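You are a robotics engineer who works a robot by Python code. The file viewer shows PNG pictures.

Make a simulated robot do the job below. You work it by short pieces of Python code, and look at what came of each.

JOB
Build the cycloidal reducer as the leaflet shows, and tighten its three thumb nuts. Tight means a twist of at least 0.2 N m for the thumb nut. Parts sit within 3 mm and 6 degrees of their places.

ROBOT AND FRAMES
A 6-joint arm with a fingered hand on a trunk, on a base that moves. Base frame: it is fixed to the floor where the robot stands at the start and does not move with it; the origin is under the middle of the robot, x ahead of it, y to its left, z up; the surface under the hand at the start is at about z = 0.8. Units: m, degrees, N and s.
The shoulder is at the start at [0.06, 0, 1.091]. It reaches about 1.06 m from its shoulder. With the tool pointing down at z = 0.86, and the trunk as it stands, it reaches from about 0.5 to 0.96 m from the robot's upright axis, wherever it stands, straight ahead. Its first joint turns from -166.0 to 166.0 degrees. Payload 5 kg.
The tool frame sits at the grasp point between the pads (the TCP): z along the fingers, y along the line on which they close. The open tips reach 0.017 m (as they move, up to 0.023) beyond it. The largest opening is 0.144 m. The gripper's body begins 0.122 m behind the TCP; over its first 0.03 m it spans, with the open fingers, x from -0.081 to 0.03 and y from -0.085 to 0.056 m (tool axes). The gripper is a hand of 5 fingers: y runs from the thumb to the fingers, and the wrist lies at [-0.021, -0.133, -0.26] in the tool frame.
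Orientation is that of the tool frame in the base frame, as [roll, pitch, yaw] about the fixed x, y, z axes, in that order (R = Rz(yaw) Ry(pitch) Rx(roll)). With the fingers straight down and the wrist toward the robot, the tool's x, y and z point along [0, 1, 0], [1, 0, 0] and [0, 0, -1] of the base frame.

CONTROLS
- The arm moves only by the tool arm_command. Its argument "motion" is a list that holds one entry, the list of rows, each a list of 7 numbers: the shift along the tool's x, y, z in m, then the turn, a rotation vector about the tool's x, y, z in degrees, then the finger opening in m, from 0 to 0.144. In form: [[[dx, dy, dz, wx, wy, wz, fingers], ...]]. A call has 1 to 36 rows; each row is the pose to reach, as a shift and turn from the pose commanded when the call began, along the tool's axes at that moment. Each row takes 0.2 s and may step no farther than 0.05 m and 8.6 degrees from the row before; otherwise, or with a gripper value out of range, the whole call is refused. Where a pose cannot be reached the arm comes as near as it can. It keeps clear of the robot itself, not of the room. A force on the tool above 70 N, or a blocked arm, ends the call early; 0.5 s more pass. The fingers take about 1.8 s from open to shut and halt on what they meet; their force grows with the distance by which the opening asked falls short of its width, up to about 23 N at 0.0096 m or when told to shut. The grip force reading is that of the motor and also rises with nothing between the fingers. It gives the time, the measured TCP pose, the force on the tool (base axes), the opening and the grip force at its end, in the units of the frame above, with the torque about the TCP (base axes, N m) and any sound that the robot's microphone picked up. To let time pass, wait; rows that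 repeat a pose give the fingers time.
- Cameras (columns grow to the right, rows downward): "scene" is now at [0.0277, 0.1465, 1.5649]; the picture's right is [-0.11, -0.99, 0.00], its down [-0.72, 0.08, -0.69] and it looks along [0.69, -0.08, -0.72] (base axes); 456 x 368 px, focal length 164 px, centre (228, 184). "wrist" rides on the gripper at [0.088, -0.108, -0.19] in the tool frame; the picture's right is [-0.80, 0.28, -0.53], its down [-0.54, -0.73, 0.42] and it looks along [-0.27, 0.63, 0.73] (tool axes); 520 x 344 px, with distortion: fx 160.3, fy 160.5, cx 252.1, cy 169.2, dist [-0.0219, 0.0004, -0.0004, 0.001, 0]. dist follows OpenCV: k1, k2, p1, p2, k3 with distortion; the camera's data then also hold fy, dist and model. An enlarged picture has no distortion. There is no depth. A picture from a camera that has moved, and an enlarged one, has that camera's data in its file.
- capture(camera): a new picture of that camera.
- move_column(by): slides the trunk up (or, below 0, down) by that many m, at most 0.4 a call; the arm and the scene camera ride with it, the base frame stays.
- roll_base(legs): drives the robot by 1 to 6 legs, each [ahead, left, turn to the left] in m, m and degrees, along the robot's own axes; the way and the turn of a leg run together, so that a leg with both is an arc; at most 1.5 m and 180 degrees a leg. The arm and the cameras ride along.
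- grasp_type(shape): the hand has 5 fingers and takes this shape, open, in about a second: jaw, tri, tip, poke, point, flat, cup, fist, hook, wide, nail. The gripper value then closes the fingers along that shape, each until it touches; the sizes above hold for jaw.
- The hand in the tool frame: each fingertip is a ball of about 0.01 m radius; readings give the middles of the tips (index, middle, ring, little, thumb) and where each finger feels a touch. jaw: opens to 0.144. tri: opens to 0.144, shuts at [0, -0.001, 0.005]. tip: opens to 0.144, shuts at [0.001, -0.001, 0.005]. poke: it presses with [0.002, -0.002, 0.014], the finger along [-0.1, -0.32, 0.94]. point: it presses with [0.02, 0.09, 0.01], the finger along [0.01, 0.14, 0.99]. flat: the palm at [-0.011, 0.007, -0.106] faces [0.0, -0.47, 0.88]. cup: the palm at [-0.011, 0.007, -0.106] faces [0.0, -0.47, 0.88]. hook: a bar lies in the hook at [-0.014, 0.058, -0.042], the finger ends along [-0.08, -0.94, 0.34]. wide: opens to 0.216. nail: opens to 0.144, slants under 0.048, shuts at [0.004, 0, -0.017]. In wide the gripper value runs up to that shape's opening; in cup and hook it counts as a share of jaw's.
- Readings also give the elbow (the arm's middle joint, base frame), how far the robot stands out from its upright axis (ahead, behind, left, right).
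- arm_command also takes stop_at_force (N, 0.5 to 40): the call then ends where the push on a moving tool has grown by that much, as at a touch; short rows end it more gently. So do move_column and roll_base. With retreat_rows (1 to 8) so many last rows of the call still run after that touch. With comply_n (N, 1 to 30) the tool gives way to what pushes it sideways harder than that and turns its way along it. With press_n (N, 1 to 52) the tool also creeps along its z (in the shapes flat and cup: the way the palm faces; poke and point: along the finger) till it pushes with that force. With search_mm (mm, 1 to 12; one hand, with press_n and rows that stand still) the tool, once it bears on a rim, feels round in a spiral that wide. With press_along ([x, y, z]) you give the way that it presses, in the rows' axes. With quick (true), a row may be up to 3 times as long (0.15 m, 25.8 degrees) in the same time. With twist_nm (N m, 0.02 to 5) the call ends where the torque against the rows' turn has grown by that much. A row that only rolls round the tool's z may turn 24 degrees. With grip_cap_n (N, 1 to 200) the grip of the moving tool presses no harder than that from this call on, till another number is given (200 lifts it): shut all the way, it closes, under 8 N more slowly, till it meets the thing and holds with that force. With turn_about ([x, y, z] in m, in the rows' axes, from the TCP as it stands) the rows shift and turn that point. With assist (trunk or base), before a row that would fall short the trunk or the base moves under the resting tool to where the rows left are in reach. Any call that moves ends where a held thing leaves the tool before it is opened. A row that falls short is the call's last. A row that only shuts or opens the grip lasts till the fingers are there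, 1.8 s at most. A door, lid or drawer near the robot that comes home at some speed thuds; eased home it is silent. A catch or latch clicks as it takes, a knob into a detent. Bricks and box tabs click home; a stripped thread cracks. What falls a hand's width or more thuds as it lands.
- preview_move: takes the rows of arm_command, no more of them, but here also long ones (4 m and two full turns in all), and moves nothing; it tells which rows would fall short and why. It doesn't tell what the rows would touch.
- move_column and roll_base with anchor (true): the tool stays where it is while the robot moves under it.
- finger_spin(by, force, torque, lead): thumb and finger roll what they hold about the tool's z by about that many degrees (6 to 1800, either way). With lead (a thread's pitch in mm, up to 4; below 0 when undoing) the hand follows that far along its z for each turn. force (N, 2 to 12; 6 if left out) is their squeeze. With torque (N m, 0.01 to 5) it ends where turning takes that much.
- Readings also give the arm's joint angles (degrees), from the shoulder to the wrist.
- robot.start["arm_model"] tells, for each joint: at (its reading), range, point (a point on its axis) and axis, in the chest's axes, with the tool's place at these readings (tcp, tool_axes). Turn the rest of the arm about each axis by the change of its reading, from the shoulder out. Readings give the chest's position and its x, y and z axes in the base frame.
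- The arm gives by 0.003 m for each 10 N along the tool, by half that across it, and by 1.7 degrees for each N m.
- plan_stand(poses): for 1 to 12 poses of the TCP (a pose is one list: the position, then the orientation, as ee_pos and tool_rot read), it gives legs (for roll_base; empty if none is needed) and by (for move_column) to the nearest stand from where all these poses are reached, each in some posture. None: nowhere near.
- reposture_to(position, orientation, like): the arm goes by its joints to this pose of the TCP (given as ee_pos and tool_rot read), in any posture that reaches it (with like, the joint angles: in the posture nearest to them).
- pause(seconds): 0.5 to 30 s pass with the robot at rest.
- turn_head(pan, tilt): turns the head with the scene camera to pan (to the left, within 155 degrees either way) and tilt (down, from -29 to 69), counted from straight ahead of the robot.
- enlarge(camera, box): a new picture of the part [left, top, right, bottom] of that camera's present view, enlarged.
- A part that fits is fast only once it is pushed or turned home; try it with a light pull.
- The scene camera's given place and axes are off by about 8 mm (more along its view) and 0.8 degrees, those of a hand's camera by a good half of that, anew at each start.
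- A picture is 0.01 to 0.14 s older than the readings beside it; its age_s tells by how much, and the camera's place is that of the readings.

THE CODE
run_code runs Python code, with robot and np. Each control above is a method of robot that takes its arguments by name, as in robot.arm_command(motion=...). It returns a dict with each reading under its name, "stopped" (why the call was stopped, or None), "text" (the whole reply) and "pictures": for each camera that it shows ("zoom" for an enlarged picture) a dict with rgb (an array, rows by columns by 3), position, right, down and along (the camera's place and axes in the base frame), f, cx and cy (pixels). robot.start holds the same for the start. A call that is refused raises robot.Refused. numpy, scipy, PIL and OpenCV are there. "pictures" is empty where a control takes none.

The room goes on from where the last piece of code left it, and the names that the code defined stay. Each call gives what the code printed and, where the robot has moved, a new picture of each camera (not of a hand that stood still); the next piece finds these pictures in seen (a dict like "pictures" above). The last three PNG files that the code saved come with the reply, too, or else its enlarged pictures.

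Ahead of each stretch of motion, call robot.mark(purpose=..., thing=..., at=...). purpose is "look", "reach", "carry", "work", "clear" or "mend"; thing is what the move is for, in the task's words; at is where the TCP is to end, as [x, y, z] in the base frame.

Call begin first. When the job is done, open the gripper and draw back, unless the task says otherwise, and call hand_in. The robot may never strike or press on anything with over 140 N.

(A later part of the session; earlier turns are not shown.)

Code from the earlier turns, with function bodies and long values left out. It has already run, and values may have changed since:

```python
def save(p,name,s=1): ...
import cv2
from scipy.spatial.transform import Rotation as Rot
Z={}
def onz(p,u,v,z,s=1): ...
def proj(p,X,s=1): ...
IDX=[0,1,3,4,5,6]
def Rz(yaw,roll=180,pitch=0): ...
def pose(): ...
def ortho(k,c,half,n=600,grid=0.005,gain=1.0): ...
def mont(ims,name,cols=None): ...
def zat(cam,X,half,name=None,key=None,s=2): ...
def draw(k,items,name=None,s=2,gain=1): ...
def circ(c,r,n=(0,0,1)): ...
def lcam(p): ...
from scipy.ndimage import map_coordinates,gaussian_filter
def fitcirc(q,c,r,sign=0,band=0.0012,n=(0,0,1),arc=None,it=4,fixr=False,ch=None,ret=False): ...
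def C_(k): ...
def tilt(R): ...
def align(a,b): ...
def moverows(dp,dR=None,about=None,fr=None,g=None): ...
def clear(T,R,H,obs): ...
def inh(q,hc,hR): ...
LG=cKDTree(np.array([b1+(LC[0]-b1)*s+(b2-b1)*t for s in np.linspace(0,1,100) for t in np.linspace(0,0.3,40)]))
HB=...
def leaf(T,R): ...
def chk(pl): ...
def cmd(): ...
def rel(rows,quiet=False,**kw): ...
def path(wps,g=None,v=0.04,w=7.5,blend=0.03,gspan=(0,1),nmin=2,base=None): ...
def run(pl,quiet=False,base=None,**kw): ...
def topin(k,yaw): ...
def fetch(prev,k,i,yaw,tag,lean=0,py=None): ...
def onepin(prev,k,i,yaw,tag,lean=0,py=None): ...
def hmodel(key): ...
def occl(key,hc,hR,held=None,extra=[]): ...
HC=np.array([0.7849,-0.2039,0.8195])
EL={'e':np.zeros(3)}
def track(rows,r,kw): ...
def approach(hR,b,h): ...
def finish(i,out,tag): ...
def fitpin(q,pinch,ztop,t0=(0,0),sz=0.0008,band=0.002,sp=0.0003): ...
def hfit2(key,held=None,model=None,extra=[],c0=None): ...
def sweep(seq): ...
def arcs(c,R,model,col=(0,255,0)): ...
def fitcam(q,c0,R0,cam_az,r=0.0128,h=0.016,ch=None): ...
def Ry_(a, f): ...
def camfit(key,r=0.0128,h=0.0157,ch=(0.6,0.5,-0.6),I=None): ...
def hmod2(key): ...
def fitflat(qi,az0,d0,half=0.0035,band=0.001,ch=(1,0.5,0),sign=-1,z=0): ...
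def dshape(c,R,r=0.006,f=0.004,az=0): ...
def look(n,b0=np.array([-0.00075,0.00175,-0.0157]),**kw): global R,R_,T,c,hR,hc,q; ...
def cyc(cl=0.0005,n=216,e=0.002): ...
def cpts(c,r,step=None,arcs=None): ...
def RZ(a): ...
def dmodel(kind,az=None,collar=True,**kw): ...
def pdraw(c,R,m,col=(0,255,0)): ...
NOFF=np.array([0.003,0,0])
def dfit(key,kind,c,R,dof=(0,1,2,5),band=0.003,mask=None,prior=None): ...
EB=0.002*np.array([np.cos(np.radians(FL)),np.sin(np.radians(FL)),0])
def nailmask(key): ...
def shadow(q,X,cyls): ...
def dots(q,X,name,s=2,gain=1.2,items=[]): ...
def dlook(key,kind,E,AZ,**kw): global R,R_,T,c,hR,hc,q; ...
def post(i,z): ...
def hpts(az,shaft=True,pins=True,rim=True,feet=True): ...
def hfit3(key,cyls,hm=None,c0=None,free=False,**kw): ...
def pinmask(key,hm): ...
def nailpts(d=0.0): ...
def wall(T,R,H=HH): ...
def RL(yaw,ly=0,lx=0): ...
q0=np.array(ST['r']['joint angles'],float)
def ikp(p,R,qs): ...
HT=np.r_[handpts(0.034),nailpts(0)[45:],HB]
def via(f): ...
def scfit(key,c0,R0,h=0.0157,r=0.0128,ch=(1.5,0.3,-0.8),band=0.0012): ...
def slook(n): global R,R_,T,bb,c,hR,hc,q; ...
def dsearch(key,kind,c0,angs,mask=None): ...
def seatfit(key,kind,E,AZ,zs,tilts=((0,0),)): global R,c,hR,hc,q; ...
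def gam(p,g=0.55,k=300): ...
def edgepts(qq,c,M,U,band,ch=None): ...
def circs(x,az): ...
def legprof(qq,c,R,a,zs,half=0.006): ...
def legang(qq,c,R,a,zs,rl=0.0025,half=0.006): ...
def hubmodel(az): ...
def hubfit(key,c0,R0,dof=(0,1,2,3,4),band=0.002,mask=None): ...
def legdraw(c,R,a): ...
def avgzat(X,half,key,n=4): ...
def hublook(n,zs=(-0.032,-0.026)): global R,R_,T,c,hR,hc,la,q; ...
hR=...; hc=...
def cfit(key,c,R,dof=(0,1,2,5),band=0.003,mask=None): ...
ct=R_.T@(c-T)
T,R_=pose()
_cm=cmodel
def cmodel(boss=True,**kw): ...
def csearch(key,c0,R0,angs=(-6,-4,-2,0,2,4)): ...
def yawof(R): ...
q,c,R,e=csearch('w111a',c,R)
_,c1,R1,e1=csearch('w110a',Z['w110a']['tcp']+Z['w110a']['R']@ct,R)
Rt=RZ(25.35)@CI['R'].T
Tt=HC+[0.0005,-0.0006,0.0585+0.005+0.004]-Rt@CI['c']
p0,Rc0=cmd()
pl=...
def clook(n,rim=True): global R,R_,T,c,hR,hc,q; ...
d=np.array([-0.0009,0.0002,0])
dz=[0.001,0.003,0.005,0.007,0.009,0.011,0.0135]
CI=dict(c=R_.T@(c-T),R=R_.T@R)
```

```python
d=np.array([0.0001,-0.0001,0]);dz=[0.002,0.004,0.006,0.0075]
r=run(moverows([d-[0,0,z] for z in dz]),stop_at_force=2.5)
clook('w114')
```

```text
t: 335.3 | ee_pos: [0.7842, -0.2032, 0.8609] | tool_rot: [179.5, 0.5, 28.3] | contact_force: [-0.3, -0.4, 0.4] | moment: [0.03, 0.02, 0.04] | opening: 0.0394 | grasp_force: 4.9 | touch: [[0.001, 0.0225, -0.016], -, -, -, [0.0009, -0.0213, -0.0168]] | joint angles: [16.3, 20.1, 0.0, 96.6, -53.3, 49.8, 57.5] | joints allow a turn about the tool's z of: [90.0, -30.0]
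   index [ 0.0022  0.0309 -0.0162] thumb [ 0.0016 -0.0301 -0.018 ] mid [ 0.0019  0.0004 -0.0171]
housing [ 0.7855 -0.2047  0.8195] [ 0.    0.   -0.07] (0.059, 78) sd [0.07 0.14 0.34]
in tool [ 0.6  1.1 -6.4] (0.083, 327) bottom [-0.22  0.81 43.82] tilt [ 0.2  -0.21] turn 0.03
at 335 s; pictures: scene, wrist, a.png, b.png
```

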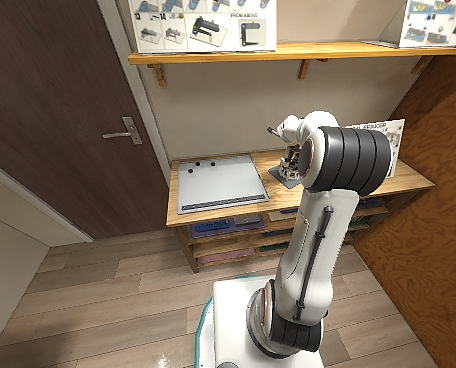

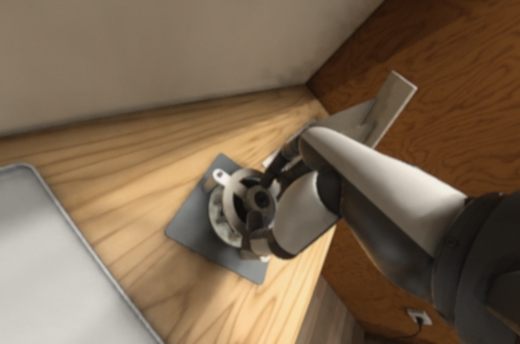

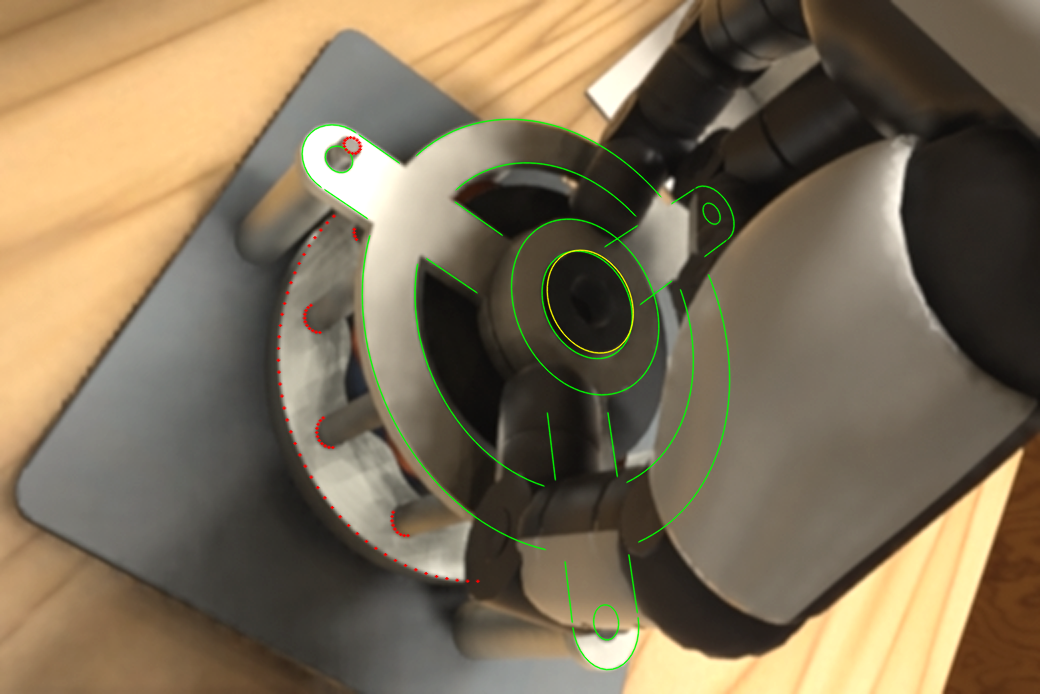

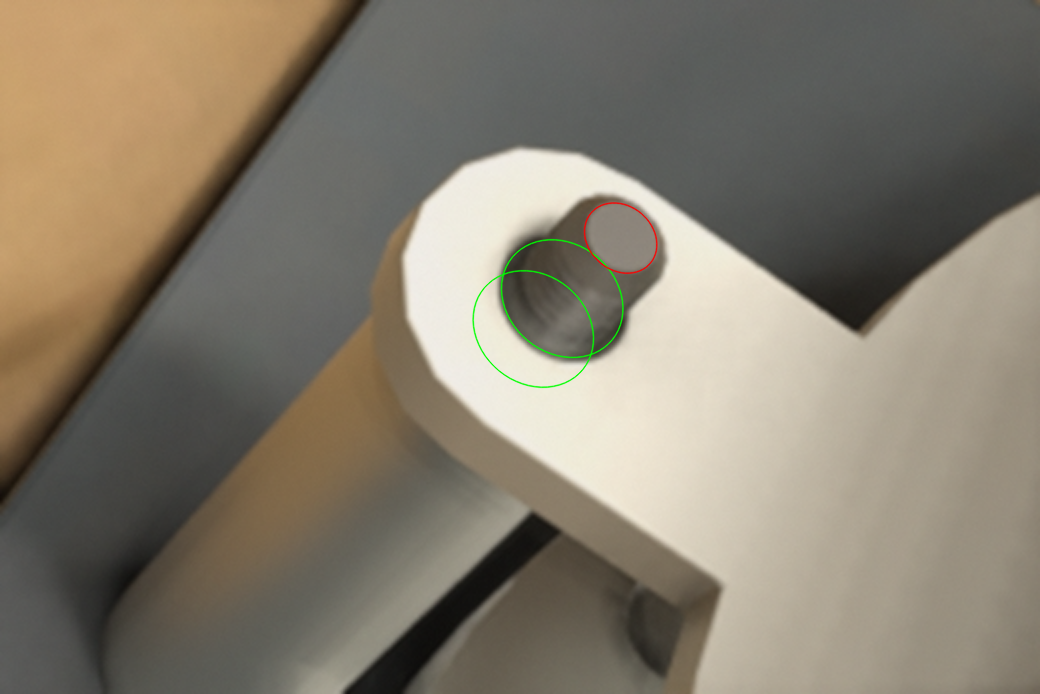

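```python
T,R_=pose()
robot.mark(purpose='clear',thing='cover',at=[float(T[0]),float(T[1]),0.90])
dz=[-0.0005,-0.0005,0.004,0.016,0.031,0.039]
r=run(moverows([np.array([0,0,z]) for z in dz],g=[0,0.047,0.047,0.047,0.047,0.047]))
T,R_=pose();avgzat(HC+[0,0,0.04],76,'w115a',3);hm=nailmask('w115a')
q,c,R,e=csearch('w115a',HC+[0.0005,-0.0006,0.046],RZ(25.35),(0,));print(c,yawof(R),tilt(R),e)
qi=inh(q,c,R)
for i in range(3): print(i,[(z,np.round((x[0]-RZ(120*i)@[0.0689,0,z])[:2]*1000,2)) for z in(0.007,0.008,0.009) for x in [fitcirc(qi,RZ(120*i)@[0.0689,0,z],0.002,band=0.0007,fixr=True)]])
draw(q,pdraw(c,R,cmodel())+[(circ(c+R@RZ(120*i)@[0.0689,0,0.0083],0.002),(255,0,0)) for i in range(3)]+[(circ(c+[0,0,-0.046],0.058),(255,0,0)),(circ(c+[0,0,0.012],0.0129),(255,255,0))],'a.png',2,1.2)
save(Z['w115a'],'b.png',2)
```

```text
t: 337.5 | ee_pos: [0.7845, -0.203, 0.8983] | tool_rot: [179.5, 0.5, 28.3] | contact_force: [1.2, -1.2, -0.7] | moment: [0.01, 0.05, 0.01] | opening: 0.0447 | grasp_force: 0.0 | joint angles: [16.3, 18.3, 0.0, 93.5, -51.6, 54.4, 51.8] | joints allow a turn about the tool's z of: [80.0, -150.0]
   index [ 0.002   0.0338 -0.0159] thumb [ 0.0026 -0.0342 -0.018 ] mid [ 0.0023 -0.0002 -0.0169]
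[ 0.7847 -0.2038  0.8664] 25.45 [-0.0136 -0.3051] (0.067, 440)
0 [(0.007, array([ 0.18, -0.73])), (0.008, array([ 0.3 , -0.16])), (0.009, array([0.3 , 0.42]))]
1 [(0.007, array([-0.25,  1.56])), (0.008, array([0.12, 1.83])), (0.009, array([0.15, 2.2 ]))]
2 [(0.007, array([-0.  , -0.74])), (0.008, array([0.58, 0.09])), (0.009, array([1.16, 0.92]))]
at 337 s; pictures: scene, wrist, a.png, b.png
```

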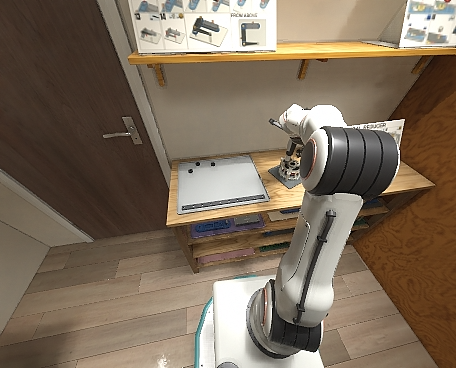

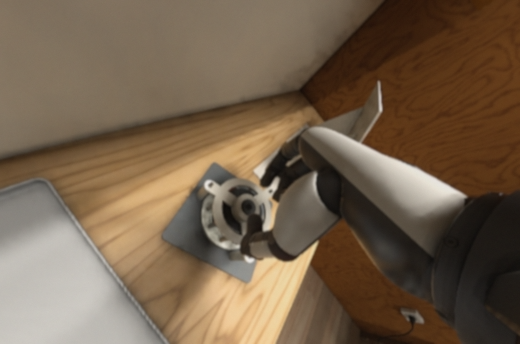

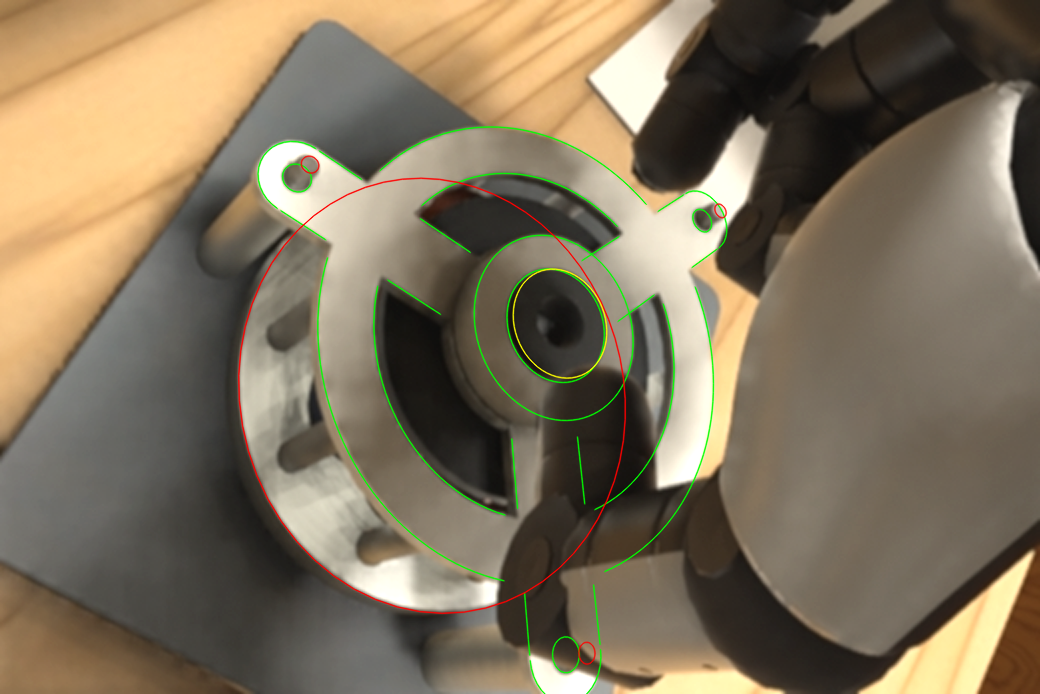

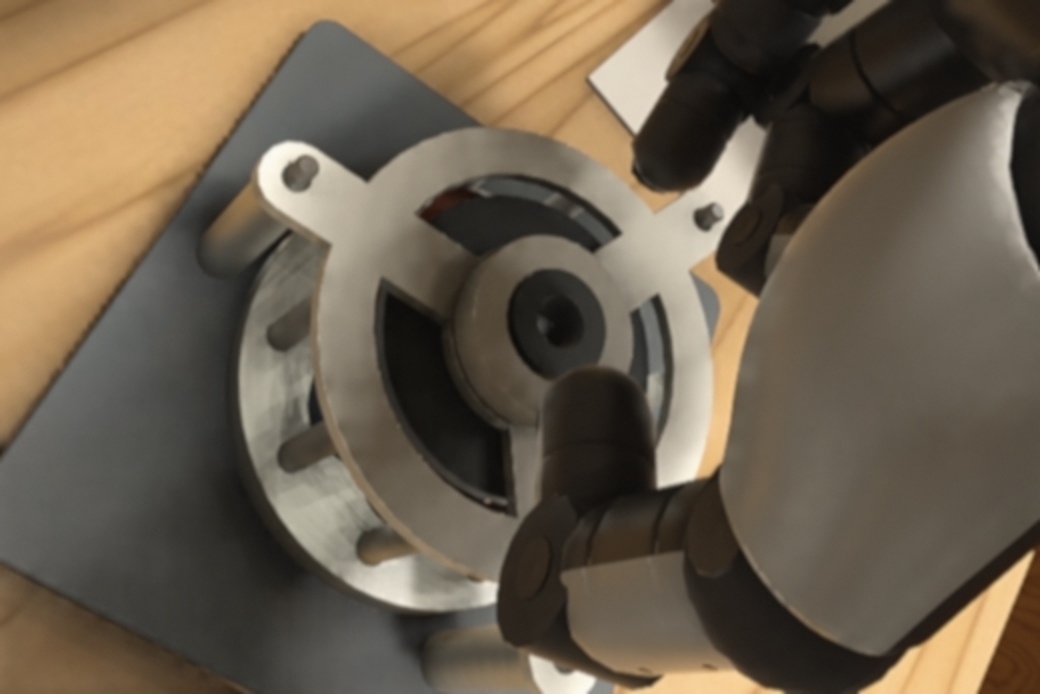

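```python
zat('scene',[0.89,0.28,0.812],22,None,'s116')
NV={'w58g':lcam('w58g'),'w85n':lcam('w85n'),'w75a':lcam('w75a'),'s116':C_('s116')}
N0={'n1':(0.855,0.343),'n2':(0.914,0.304),'n3':(0.901,0.207)}
def nutmodel(az,h=0.012,r=0.0128): return [(*cpts((0,0,0),0.003,12),0),(*cpts((0,0,0),r,4),0),(*cpts((0,0,-h),r,4,[(az-75,az+75)]),0)]
ims=[]
for k,n in(('w58g','n1'),('w85n','n1'),('w85n','n2'),('w85n','n3'),('s116','n1'),('s116','n2'),('s116','n3'),('w75a','n1')):
    v=gam(NV[k]);c0=np.r_[N0[n],0.8165];az=np.degrees(np.arctan2(*(v['position']-c0)[1::-1]));m=nutmodel(az)
    c_,_,e,sd=fitpts(v,c0,np.eye(3),m[:1],band=0.003,it=5,dof=(0,1));print(k,n,c_,e)
    uv=proj(v,c_)[0];ppm=v['f']/np.linalg.norm(v['position']-c_);im=draw(v,pdraw(c_,np.eye(3),m),None,4);w=int(0.026*ppm*4);u,vv=int(uv[0]*4),int(uv[1]*4)
    im=np.pad(im,((w,w),(w,w),(0,0)))[vv:vv+2*w,u:u+2*w];ims.append(cv2.resize(im,(350,350),interpolation=cv2.INTER_AREA))
mont(ims,'a.png',4)
v=lcam('w108h');tip=onz(v,822,231,HC[2]+0.0543,2);print(tip-HC,post(2,0))
zs=np.linspace(-0.012,0,240);t=v['position']-tip;t[2]=0;t/=np.linalg.norm(t);uv=proj(v,tip+t*0.003+zs[:,None]*[0,0,1]);I=map_coordinates(np.asarray(v['rgb']).astype(float).mean(2),[uv[:,1],uv[:,0]],order=3);I-=gaussian_filter(I,20)
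ps=np.arange(0.6,2.0,0.02);A=[abs((I*np.hanning(240)*np.exp(2j*np.pi*zs*1000/p)).sum()) for p in ps];print('pitch',ps[np.argmax(A)])
HN=np.r_[nailpts(-0.002),HB[HB[:,2]<-0.118]]
def leaf2(T,R,H=HN): return round(((LG.query(T+H[:,:3]@R.T)[0]-H[:,3]).min())*1000)
for y in(-60,-50,-40,-30,-20,-10,0,10,20):
    Tq=HC+post(2,0.044);Rq=Rz(y);Tq=Tq-Rq@NOFF;qq,e=ikp(Tq,Rq,q0)
    print(y,'leaf',leaf(Tq,Rq),leaf2(Tq,Rq),leaf2(Tq+[0,0,0.03],Rq),'boss',round(clear(Tq-HC,Rq,nailpts(-0.002),[(np.zeros(3),0.022,0.056),(np.zeros(3),0.013,0.0585)])*1000,1),qq[IDX].round(0),round(e,1))
```

```text
w58g n1 [0.8546 0.3449 0.8165] (0.117, 29)
w85n n1 [0.8542 0.3404 0.8165] (0.045, 30)
w85n n2 [0.9127 0.3062 0.8165] (0.142, 25)
w85n n3 [0.9006 0.2111 0.8165] (0.033, 30)
s116 n1 [0.8565 0.3434 0.8165] (0.154, 30)
s116 n2 [0.9149 0.3039 0.8165] (0.139, 30)
s116 n3 [0.8977 0.2055 0.8165] (0.13, 26)
w75a n1 [0.8534 0.343  0.8165] (0.177, 26)
[-0.0063 -0.066   0.0543] [-0.0056 -0.0687  0.    ]
pitch 1.0000000000000004
-60 leaf 8 8 11 boss 25.3 [ 19.  62.  27. -92. 151.  62.] 0.0
-50 leaf 2 2 3 boss 19.3 [ 18.  54.  43. -79. 130.  73.] 0.0
-40 leaf 3 3 2 boss 13.1 [ 18.  48.  53. -73. 116.  76.] 0.0
-30 leaf 12 12 3 boss 7.7 [ 18.  42.  62. -69. 104.  76.] 0.0
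-20 leaf 9 9 8 boss 4.4 [ 18.  38.  69. -66.  93.  75.] 0.0
-10 leaf 4 4 4 boss 2.9 [ 18.  34.  76. -63.  83.  72.] 0.0
0 leaf 11 11 1 boss 2.8 [ 19.  30.  82. -60.  72.  69.] 0.0
10 leaf 2 7 6 boss 4.2 [ 20.  27.  86. -57.  63.  63.] 0.0
20 leaf 1 2 2 boss 7.4 [ 22.  24.  90. -53.  53.  56.] 0.0
at 337 s; pictures: a.png
```

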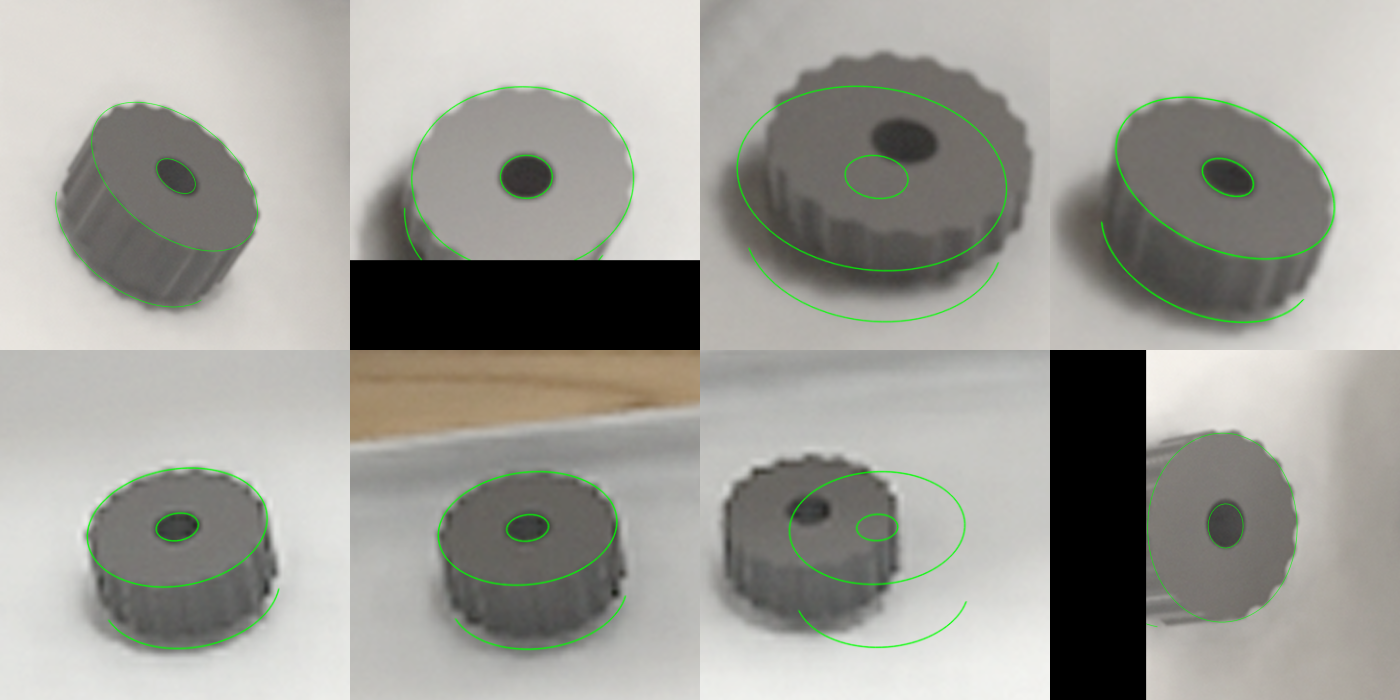

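```python
print(LG.data.shape,LG.data.min(0),LG.data.max(0))
E0,E1=np.array([0.652,-0.357,0.80]),np.array([0.787,-0.326,1.069])
zat('wrist',[0.78,-0.33,0.97],150,None,'w117l');zat('scene',[0.76,-0.30,0.95],50,None,'s117l')
dots(lcam('w117l'),LG.data[::7],'a.png',items=[(np.linspace(E0,E1,20),(0,255,0))]);draw(C_('s117l'),[(np.linspace(E0,E1,20),(0,255,0))],'b.png',2)
print([k for k in Z if k.endswith('l')],[k for k in Z if k.startswith('s')])
```

```text
(4000, 3) [ 0.6519 -0.481   0.802 ] [ 0.8018 -0.3258  1.0686]
['w36l', 's36l', 'w117l', 's117l'] ['s0a', 's0b', 's0c', 's2a', 's2b', 's2w', 's2x', 's3a', 's3h', 's6a', 's9a', 's16a', 's16b', 's17a', 's18a', 's19a', 's20a', 's24a', 's29', 's36l', 's38', 's58', 's68', 's74', 's100', 's107', 's116', 's117l']
at 337 s; pictures: a.png, b.png
```

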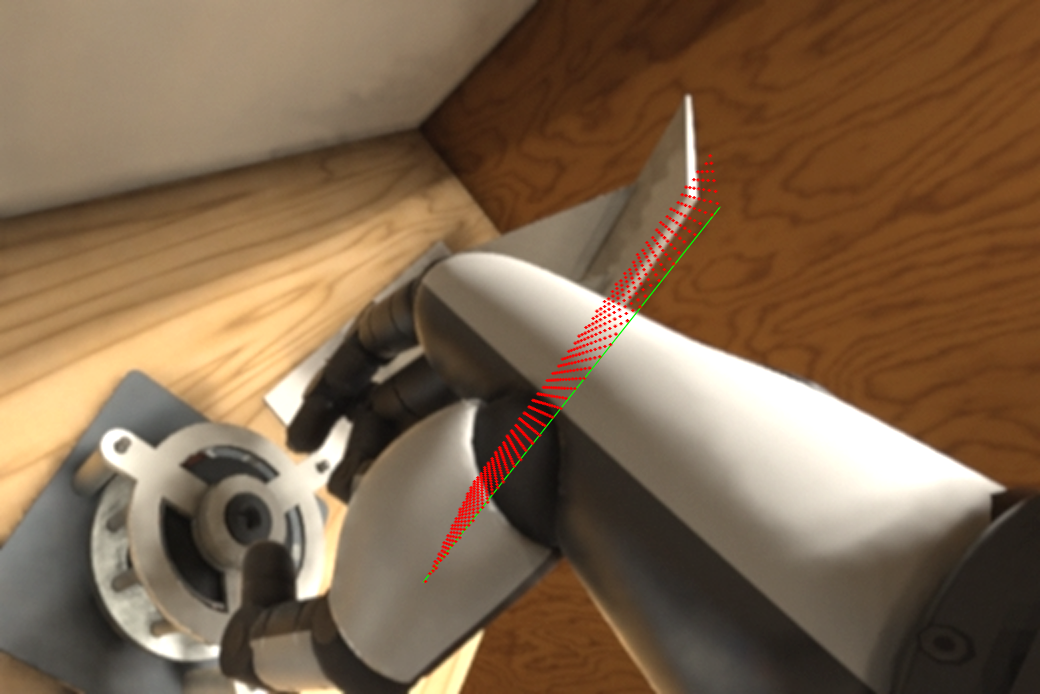

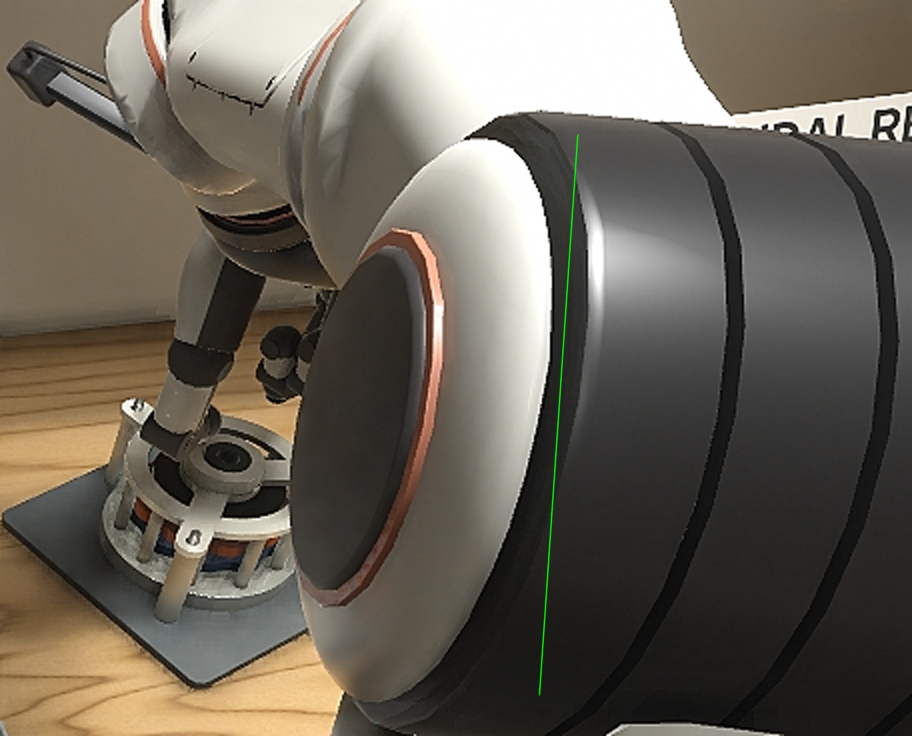

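```python
n3=np.array([0.9008,0.2118,0.8165]);Rn=RL(25,0,2.5);NO2=np.array([0.003,-0.001,-0.017])   # middle between the tip balls
Tn=n3+[0,0,0.0115+0.008]-Rn@NO2
pl=path([(np.array([0.845,0.02,0.90]),RL(26,0,1.5)),(Tn+[-0.006,-0.015,0.035],Rn),(Tn,Rn)],g=0.034,v=0.04,blend=0.03);chk(pl);print(min(wall(p,R,HT) for p,R,g in pl),Tn)
robot.mark(purpose='reach',thing='thumb nut',at=[float(Tn[0]),float(Tn[1]),0.7995])
r=run(pl)
def nutmodel(az,h=0.012,r=0.0126,bottom=True): return [(*cpts((0,0,0),0.00305,10),0),(*cpts((0,0,0),r,3),0)]+([(*cpts((0,0,-h),r,3,[(az-75,az+75)]),0)] if bottom else [])
def nutfit(key,c0,R0=np.eye(3),dof=(0,1),rng=0.004,**kw):
    q=gam(lcam(key));az=np.degrees(np.arctan2(*(q['position']-c0)[1::-1]));m=nutmodel(az,**kw);hm=nailmask(key);best=[]
    for dx in(-rng,-rng/2,0,rng/2,rng):
        for dy in(-rng,-rng/2,0,rng/2,rng):
            try: c,R,e,sd=fitpts(q,c0+[dx,dy,0],R0,m,band=0.0014,it=3,dof=(0,1),mask=hm)
            except Exception: continue
            g=q['rgb'].mean(2);u=proj(q,c+np.r_[cpts((0,0,0),0.0018,45)[0],cpts((0,0,0),0.0045,45)[0]]@R.T);I=map_coordinates(g,[u[:,1],u[:,0]],order=1,mode='nearest')
            best.append((e[0]/e[1]*1e3-0.05*abs(I[:8].mean()-I[8:].mean()),c))
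    c,R,e,sd=fitpts(q,min(best,key=lambda x:x[0])[1],R0,m,band=0.0008,it=5,dof=dof,mask=hm);return q,c,align([0,0,1],R[:,2]),e,m
T,R_=pose();zat('wrist',n3,26,None,'w118a');q,c,R,e,m=nutfit('w118a',n3);print(c,e,'in tool',(R_.T@(c-T)*1000).round(1));draw(q,pdraw(c,R,m),'a.png',2)
zat('scene',[0.76,-0.36,0.95],45,'b.png','s118l');zat('scene',HC+[0,0,0.03],14,'c.png','s118h');zat('wrist',[0.78,-0.33,0.95],70,None,'w118l');
```

```text
n 13 end [-23.  48.  59. -68.  90.  73.   0.] j4max 94.0 j6min 54.0 step 6.0 leaflet 57
32 [0.8988 0.209  0.8191]
   landed off by [-1.2 -0.8  1.8] [-0.27  0.1   0.  ]
t: 341.3 | ee_pos: [0.8976, 0.2082, 0.8209] | tool_rot: [177.3, 0.2, 25.0] | contact_force: [0.7, 0.7, 0.2] | moment: [-0.01, -0.03, 0.0] | opening: 0.0354 | grasp_force: 0.1 | joint angles: [-23.0, 47.2, 0.0, 60.6, -67.7, 89.6, 73.6] | joints allow a turn about the tool's z of: [20.0, -70.0]
   index [ 0.0035  0.0267 -0.0161] thumb [ 0.0026 -0.0278 -0.0183] mid [ 0.003  -0.0005 -0.0172]
[0.9005 0.2128 0.8165] (0.042, 113) in tool [ 4.5 -3.2  4.2]
at 341 s; pictures: scene, wrist, a.png, b.png, c.png
```

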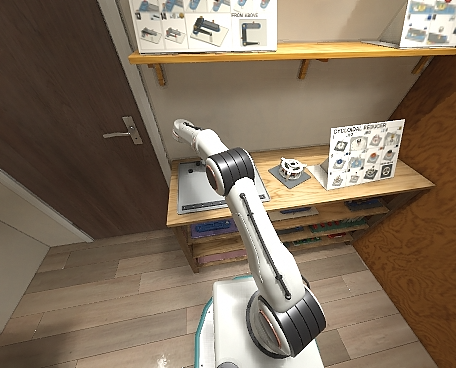

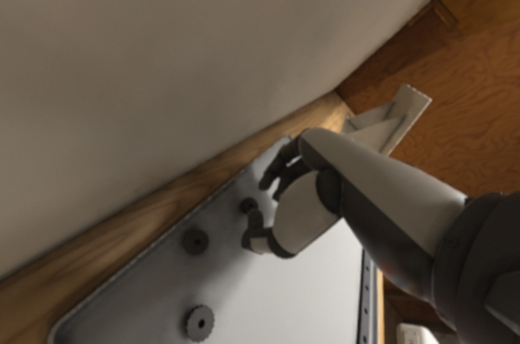

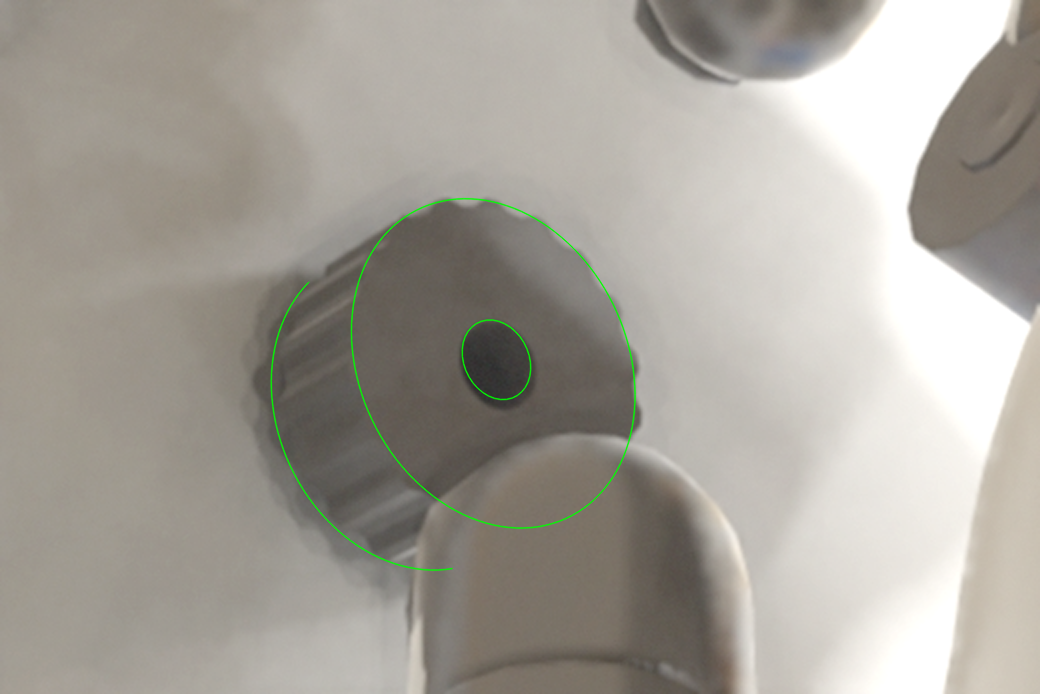

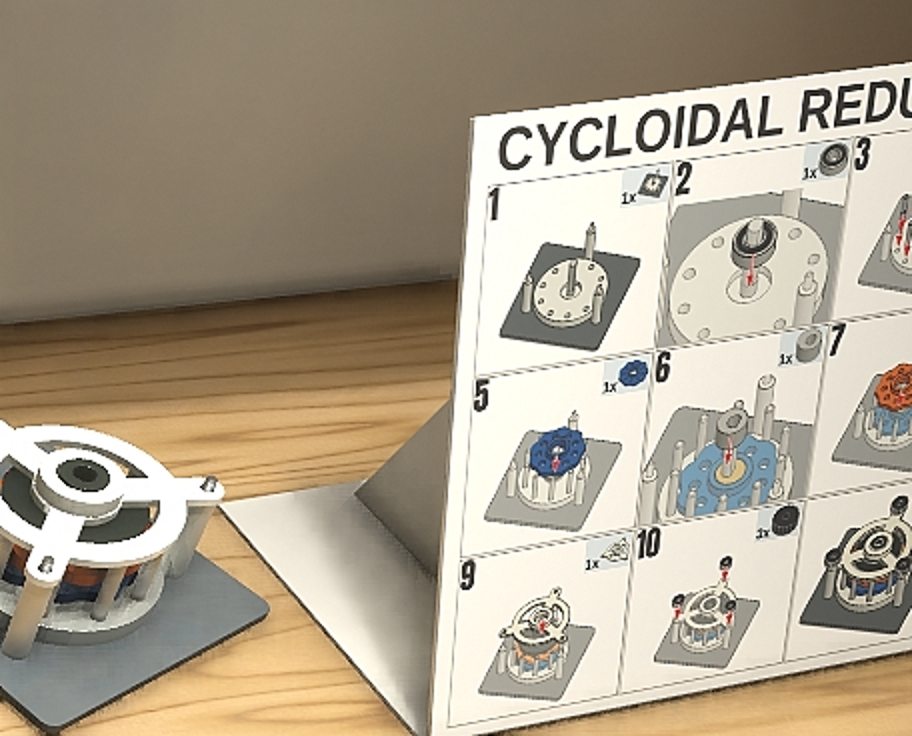

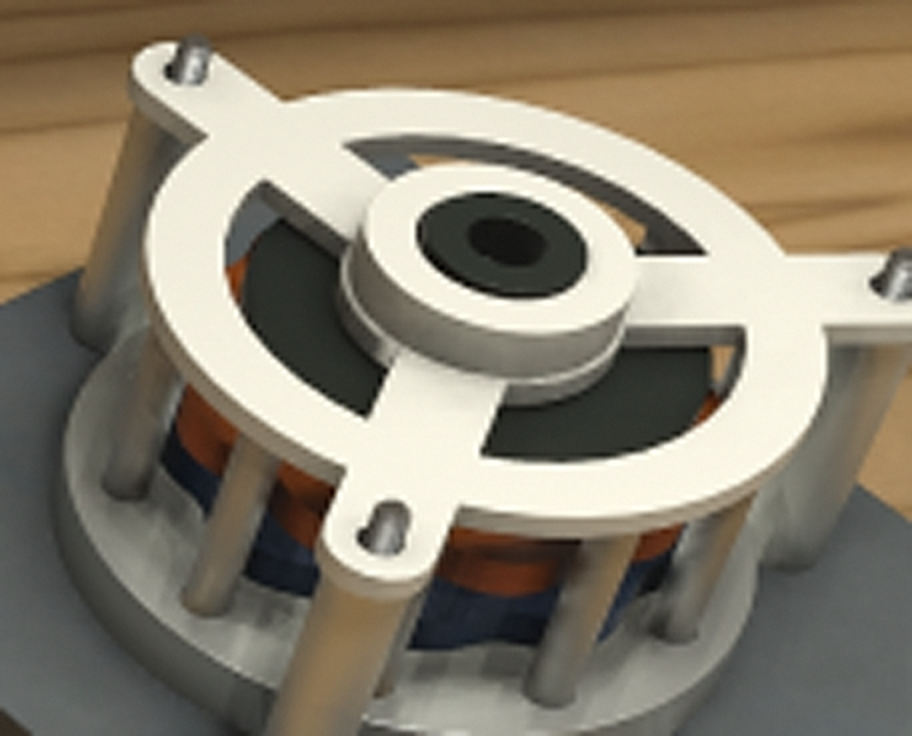

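```python
d=c+[0,0.0003,0]-(T+R_@NO2);d[2]=0;d+=EL['e']*[0.5,0.5,0];print(d)
dz=[0.002,0.006,0.012,0.017,0.020,0.0218]
r=run(moverows([d*min(1,(i+1)/2)-[0,0,z] for i,z in enumerate(dz)]),stop_at_force=2)
T,R_=pose();zat('wrist',c,26,None,'w119a');q,c,R,e,m=nutfit('w119a',c,rng=0.002);print(c,e,'in tool',(R_.T@(c-T)*1000).round(1));draw(q,pdraw(c,R,m),'a.png',2);
```

```text
[0.0002 0.0016 0.    ]
t: 343.5 | ee_pos: [0.8981, 0.2112, 0.7994] | tool_rot: [177.4, 0.2, 25.1] | contact_force: [-0.5, -0.4, 1.1] | moment: [0.04, 0.05, -0.01] | opening: 0.0343 | grasp_force: 0.1 | touch: [-, -, -, -, [0.0022, -0.0288, -0.0068]] | joint angles: [-23.2, 48.9, 0.0, 60.6, -67.3, 88.0, 75.5] | joints allow a turn about the tool's z of: [20.0, -70.0] | stopped in row 6: the force on the tool changed by as much as was asked; the commanded pose now lies on the row's line, as far along as the tool got
   index [ 0.0035  0.0267 -0.0161] thumb [ 0.0017 -0.0284 -0.0179] mid [ 0.0026 -0.0009 -0.017 ]
[0.8985 0.2133 0.8165] (0.048, 111) in tool [  1.3  -1.  -17.2]
at 344 s; pictures: scene, wrist, a.png
```

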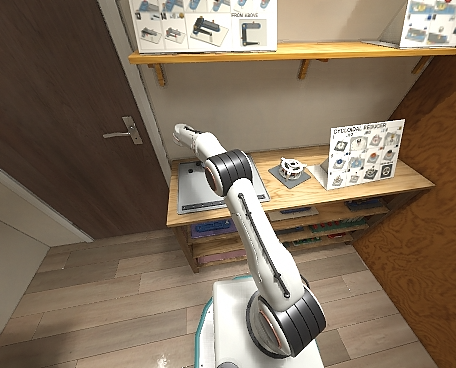

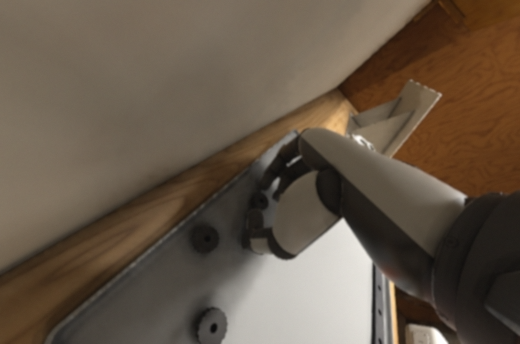

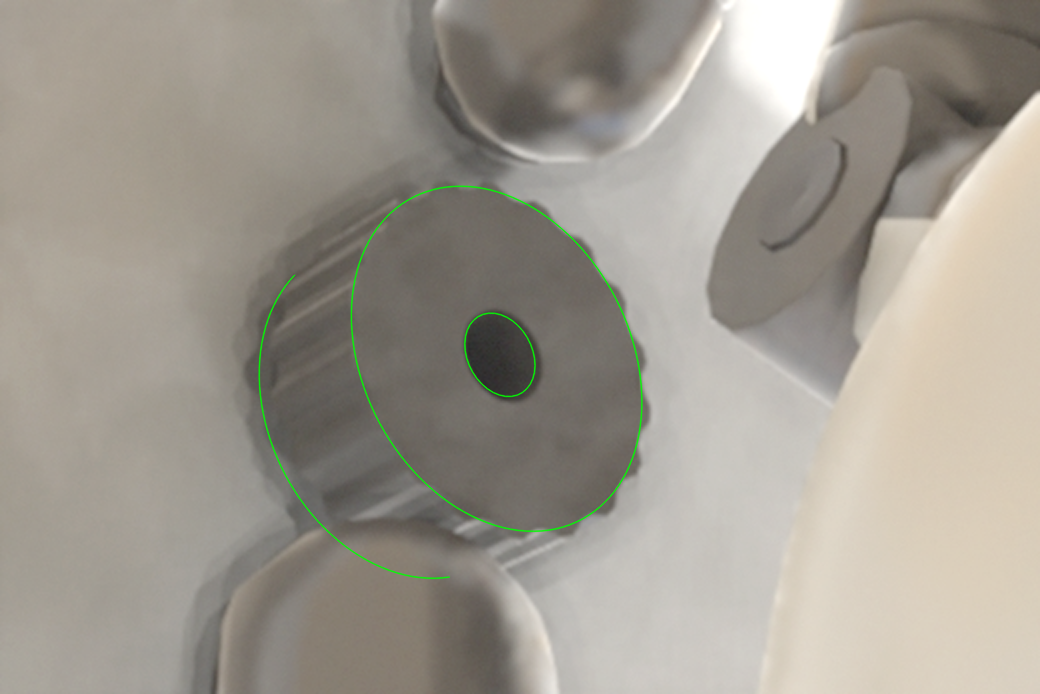

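```python
r=rel([[-0.0009,0,-0.0002,0,0,0,0.034],[-0.0009,0,-0.0002,0,0,0,0.0],[-0.0009,0,-0.0002,0,0,0,0.0]],grip_cap_n=8)
robot.mark(purpose='carry',thing='thumb nut',at=[0.845,-0.176,0.869])
if r['grasp_force']>4: r=run(moverows([np.array([0,0,z]) for z in (0.003,0.009,0.017,0.023)]))
NR=0.0128
def nutmodel(az,h=0.0125,r=0.0128,bottom=True): return [(*cpts((0,0,0),0.00315,8),0),(*cpts((0,0,0),r,3),0)]+([(*cpts((0,0,-h),r,3,[(az-80,az+30)]),0)] if bottom else [])
T,R_=pose();avgzat(T+R_@NO2,24,'w120a',3);q,c,R,e,m=nutfit('w120a',T+R_@NO2,rng=0.002,dof=(0,1,2,3,4));print(c,e,'in tool',(R_.T@(c-T)*1000).round(1),tilt(R));draw(q,pdraw(c,R,m),'a.png',2);
```

```text
t: 345.0 | ee_pos: [0.897, 0.2117, 0.7987] | tool_rot: [177.3, 0.2, 25.1] | contact_force: [0.2, -0.7, -0.2] | mean force: [-0.36, -0.02, 0.47] | moment: [0.02, 0.0, -0.02] | opening: 0.0213 | grasp_force: 8.1 | touch: [[0.004, 0.0111, -0.0167], -, -, -, [0.0029, -0.0141, -0.0182]] | joint angles: [-23.2, 48.6, 0.0, 61.1, -67.3, 87.9, 75.7] | joints allow a turn about the tool's z of: [20.0, -70.0]
   index [ 0.0037  0.0193 -0.0158] thumb [ 0.0043 -0.0228 -0.0185] mid [ 0.004  -0.0017 -0.0171]
t: 346.3 | ee_pos: [0.897, 0.2105, 0.8213] | tool_rot: [177.3, 0.1, 25.1] | contact_force: [-0.4, -0.3, 0.0] | moment: [0.04, -0.01, -0.01] | opening: 0.0191 | grasp_force: 8.1 | touch: [[0.0036, 0.0108, -0.0153], -, -, -, [0.0043, -0.0144, -0.0185]] | joint angles: [-23.2, 47.4, 0.0, 60.0, -67.8, 90.1, 73.3] | joints allow a turn about the tool's z of: [20.0, -70.0]
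   index [ 0.0037  0.0193 -0.0158] thumb [ 0.003  -0.0229 -0.0186] mid [ 0.0034 -0.0018 -0.0172]
[0.9002 0.216  0.8435] (0.036, 109) in tool [  5.2  -2.6 -22.4] [-2.0024 -0.9632]
at 346 s; pictures: scene, wrist, a.png
```

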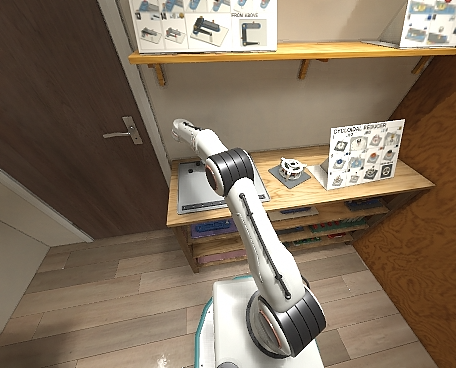

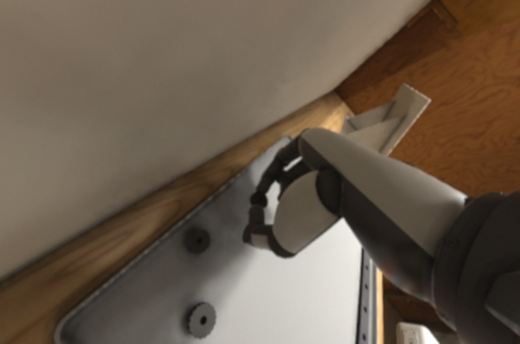

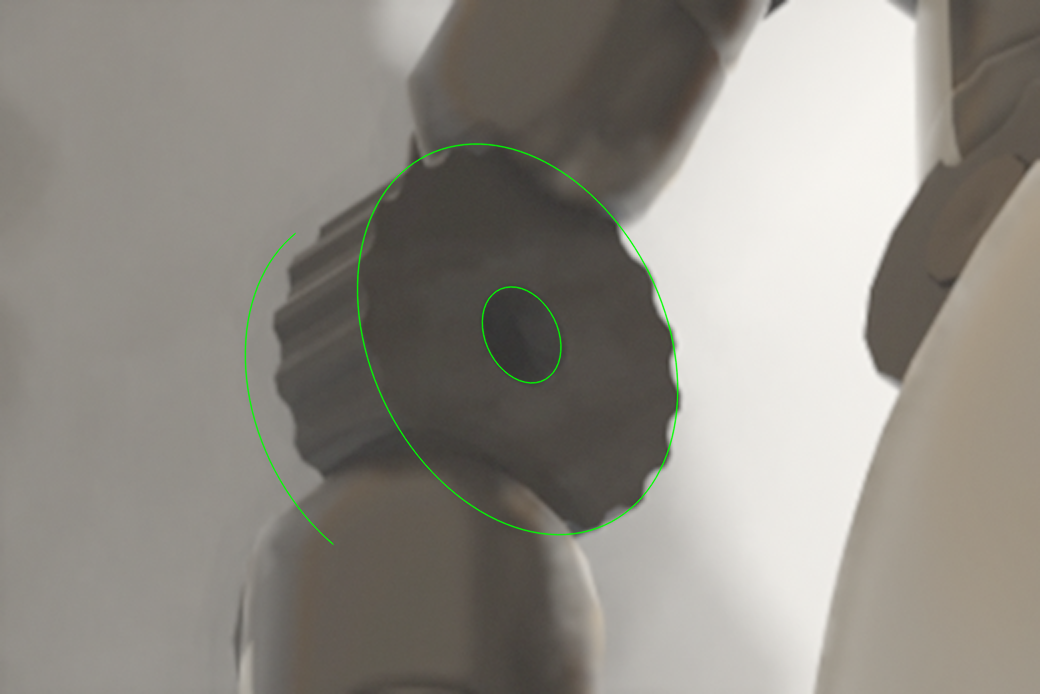

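```python
v=gam(lcam('w119a'));c0=np.array([0.8985,0.2133,0.8165]);c0,rh,_=fitcirc(v,c0,0.0031,sign=1,band=0.0008);print(c0,rh)
g=gaussian_filter(v['rgb'].mean(2),0.6);th=np.radians(np.arange(0,360,1.));rr=np.linspace(0.0108,0.0142,103)
X=c0+rr[None,:,None]*np.stack([np.cos(th),np.sin(th),0*th],1)[:,None];uv=proj(v,X.reshape(-1,3));I=map_coordinates(g,[uv[:,1],uv[:,0]],order=3).reshape(360,-1)
prof=rr[np.gradient(I,axis=1).argmax(1)];print((prof[190:300:2]*1000).round(2))
sel=slice(175,340);A=[abs(((prof[sel]-prof[sel].mean())*np.exp(1j*n*th[sel])).sum()) for n in range(10,30)];print('teeth',10+np.argmax(A))
mont([ortho(v,c0,0.018,690,0.002),ortho(v,c0-[0,0,0.012],0.018,690,0.002)],'a.png')
```

```text
[0.8983 0.2132 0.8165] 0.0033417674836801483
[12.63 12.87 13.1  13.1  13.1  12.83 12.47 12.37 12.37 12.47 12.63 12.9  13.07 13.07 13.03 12.83 12.53 12.37 12.3  12.37 12.57 12.9  13.07 13.07
 13.03 12.8  12.57 12.37 12.37 12.37 12.57 12.87 13.07 13.07 13.07 12.83 12.5  12.37 12.37 12.37 12.53 12.83 13.07 13.03 13.03 12.83 12.57 12.4
 12.37 12.4  12.63 12.83 13.1  13.07 13.1 ]
teeth 18
at 346 s; pictures: a.png
```

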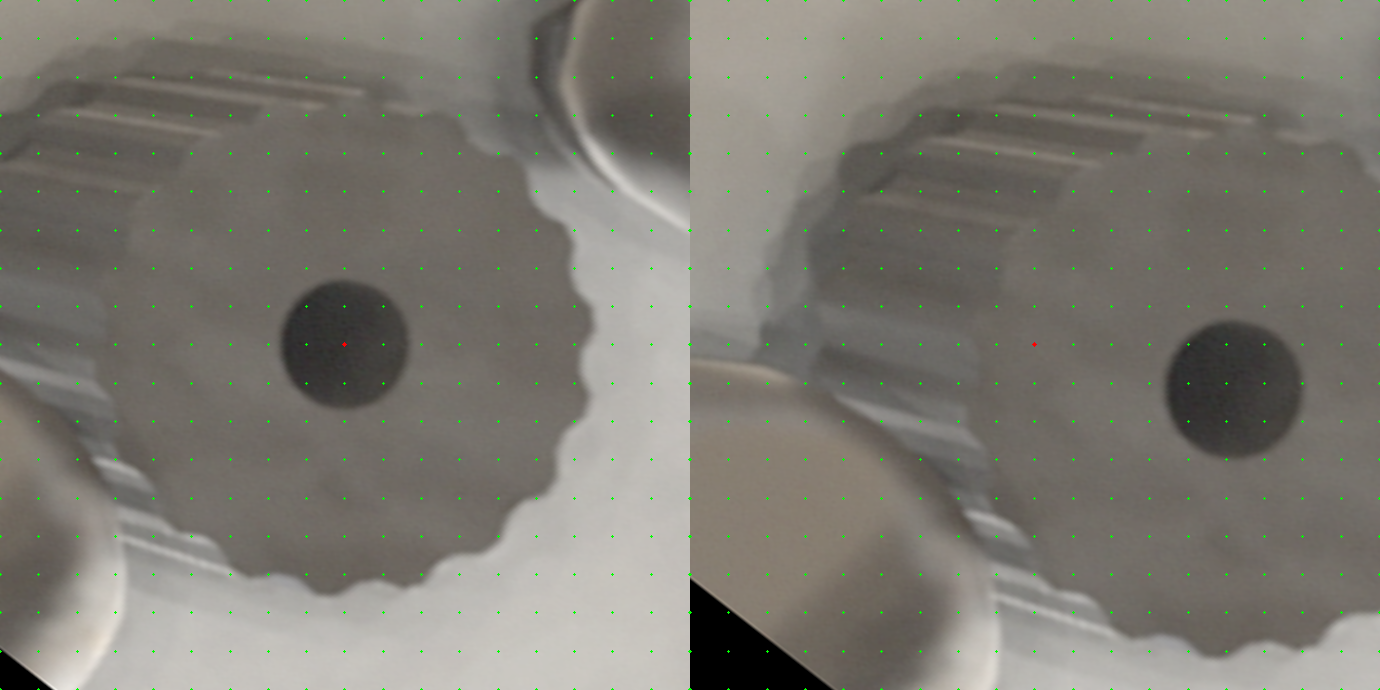

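```python
def knurl(z,arcs,ph=0,s=1.0):
    th=np.radians(np.concatenate([np.arange(a,b,2.) for a,b in arcs]));a=18*(th-np.radians(ph));r=s*(0.01272+np.clip(0.00042*np.cos(a),-0.00036,0.00036));dr=-s*0.00038*18*np.sin(a)
    p=r*np.exp(1j*th);u=(r-1j*dr)*np.exp(1j*th);u/=np.abs(u);return np.stack([p.real,p.imag,z+0*th],1),np.stack([u.real,u.imag,0*th],1)
def nutmodel(az,ph,h=0.012,s=1.0,bottom=True): return [(*cpts((0,0,0),0.00333*s,6),0),(*knurl(0,[(az-100,az+260)],ph,s),0)]+([(*knurl(-h,[(az-80,az+30)],ph,s),0)] if bottom else [])
def nutfit(key,c0,R0=np.eye(3),dof=(0,1,2,3,4,5),rng=0.002,hm=None,prior=None,**kw):
    q=gam(lcam(key));az=np.degrees(np.arctan2(*(q['position']-c0)[1::-1]));hm=hm or nailmask(key);g=gaussian_filter(q['rgb'].mean(2),0.8)
    def samp(X): u=proj(q,X);return map_coordinates(g,[u[:,1],u[:,0]],order=1,mode='nearest')
    a,b=cpts((0,0,0),0.0027,15)[0]@R0.T,cpts((0,0,0),0.004,15)[0]@R0.T;st=np.arange(-rng,rng+1e-6,0.00025)
    c=max((c0+[dx,dy,0] for dx in st for dy in st),key=lambda c:abs(np.median(samp(c+b)-samp(c+a))))
    best=[]
    for ph in range(0,20,4):
        m=nutmodel(az,ph,**kw);c1,R1,e,sd=fitpts(q,c,R0,m[:2],band=0.0008,it=3,dof=(0,1,5),mask=hm);best.append((e[0]/e[1],c1,R1,m))
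    _,c,R,m=min(best,key=lambda x:x[0]);c,R,e,sd=fitpts(q,c,R,m,band=0.002,it=7,dof=dof,mask=hm,prior=prior);return q,c,R,e,m
for h in(0.011,0.012,0.013):
    q,c,R,e,m=nutfit('w120a',T+R_@NO2,h=h);print(h,e,'in tool',(R_.T@(c-T)*1000).round(1),tilt(R).round(1))
    if h==0.012: draw(q,pdraw(c,R,m),'a.png',2)
```

```text
0.011 (0.037, 181) in tool [  0.1   3.8 -12.6] [ 0.9 -0.1]
0.012 (0.047, 161) in tool [-2.5  7.1 -7.5] [2.2 1.7]
0.013 (0.019, 184) in tool [  2.9   0.1 -18.1] [-0.5 -1.6]
at 346 s; pictures: a.png
```

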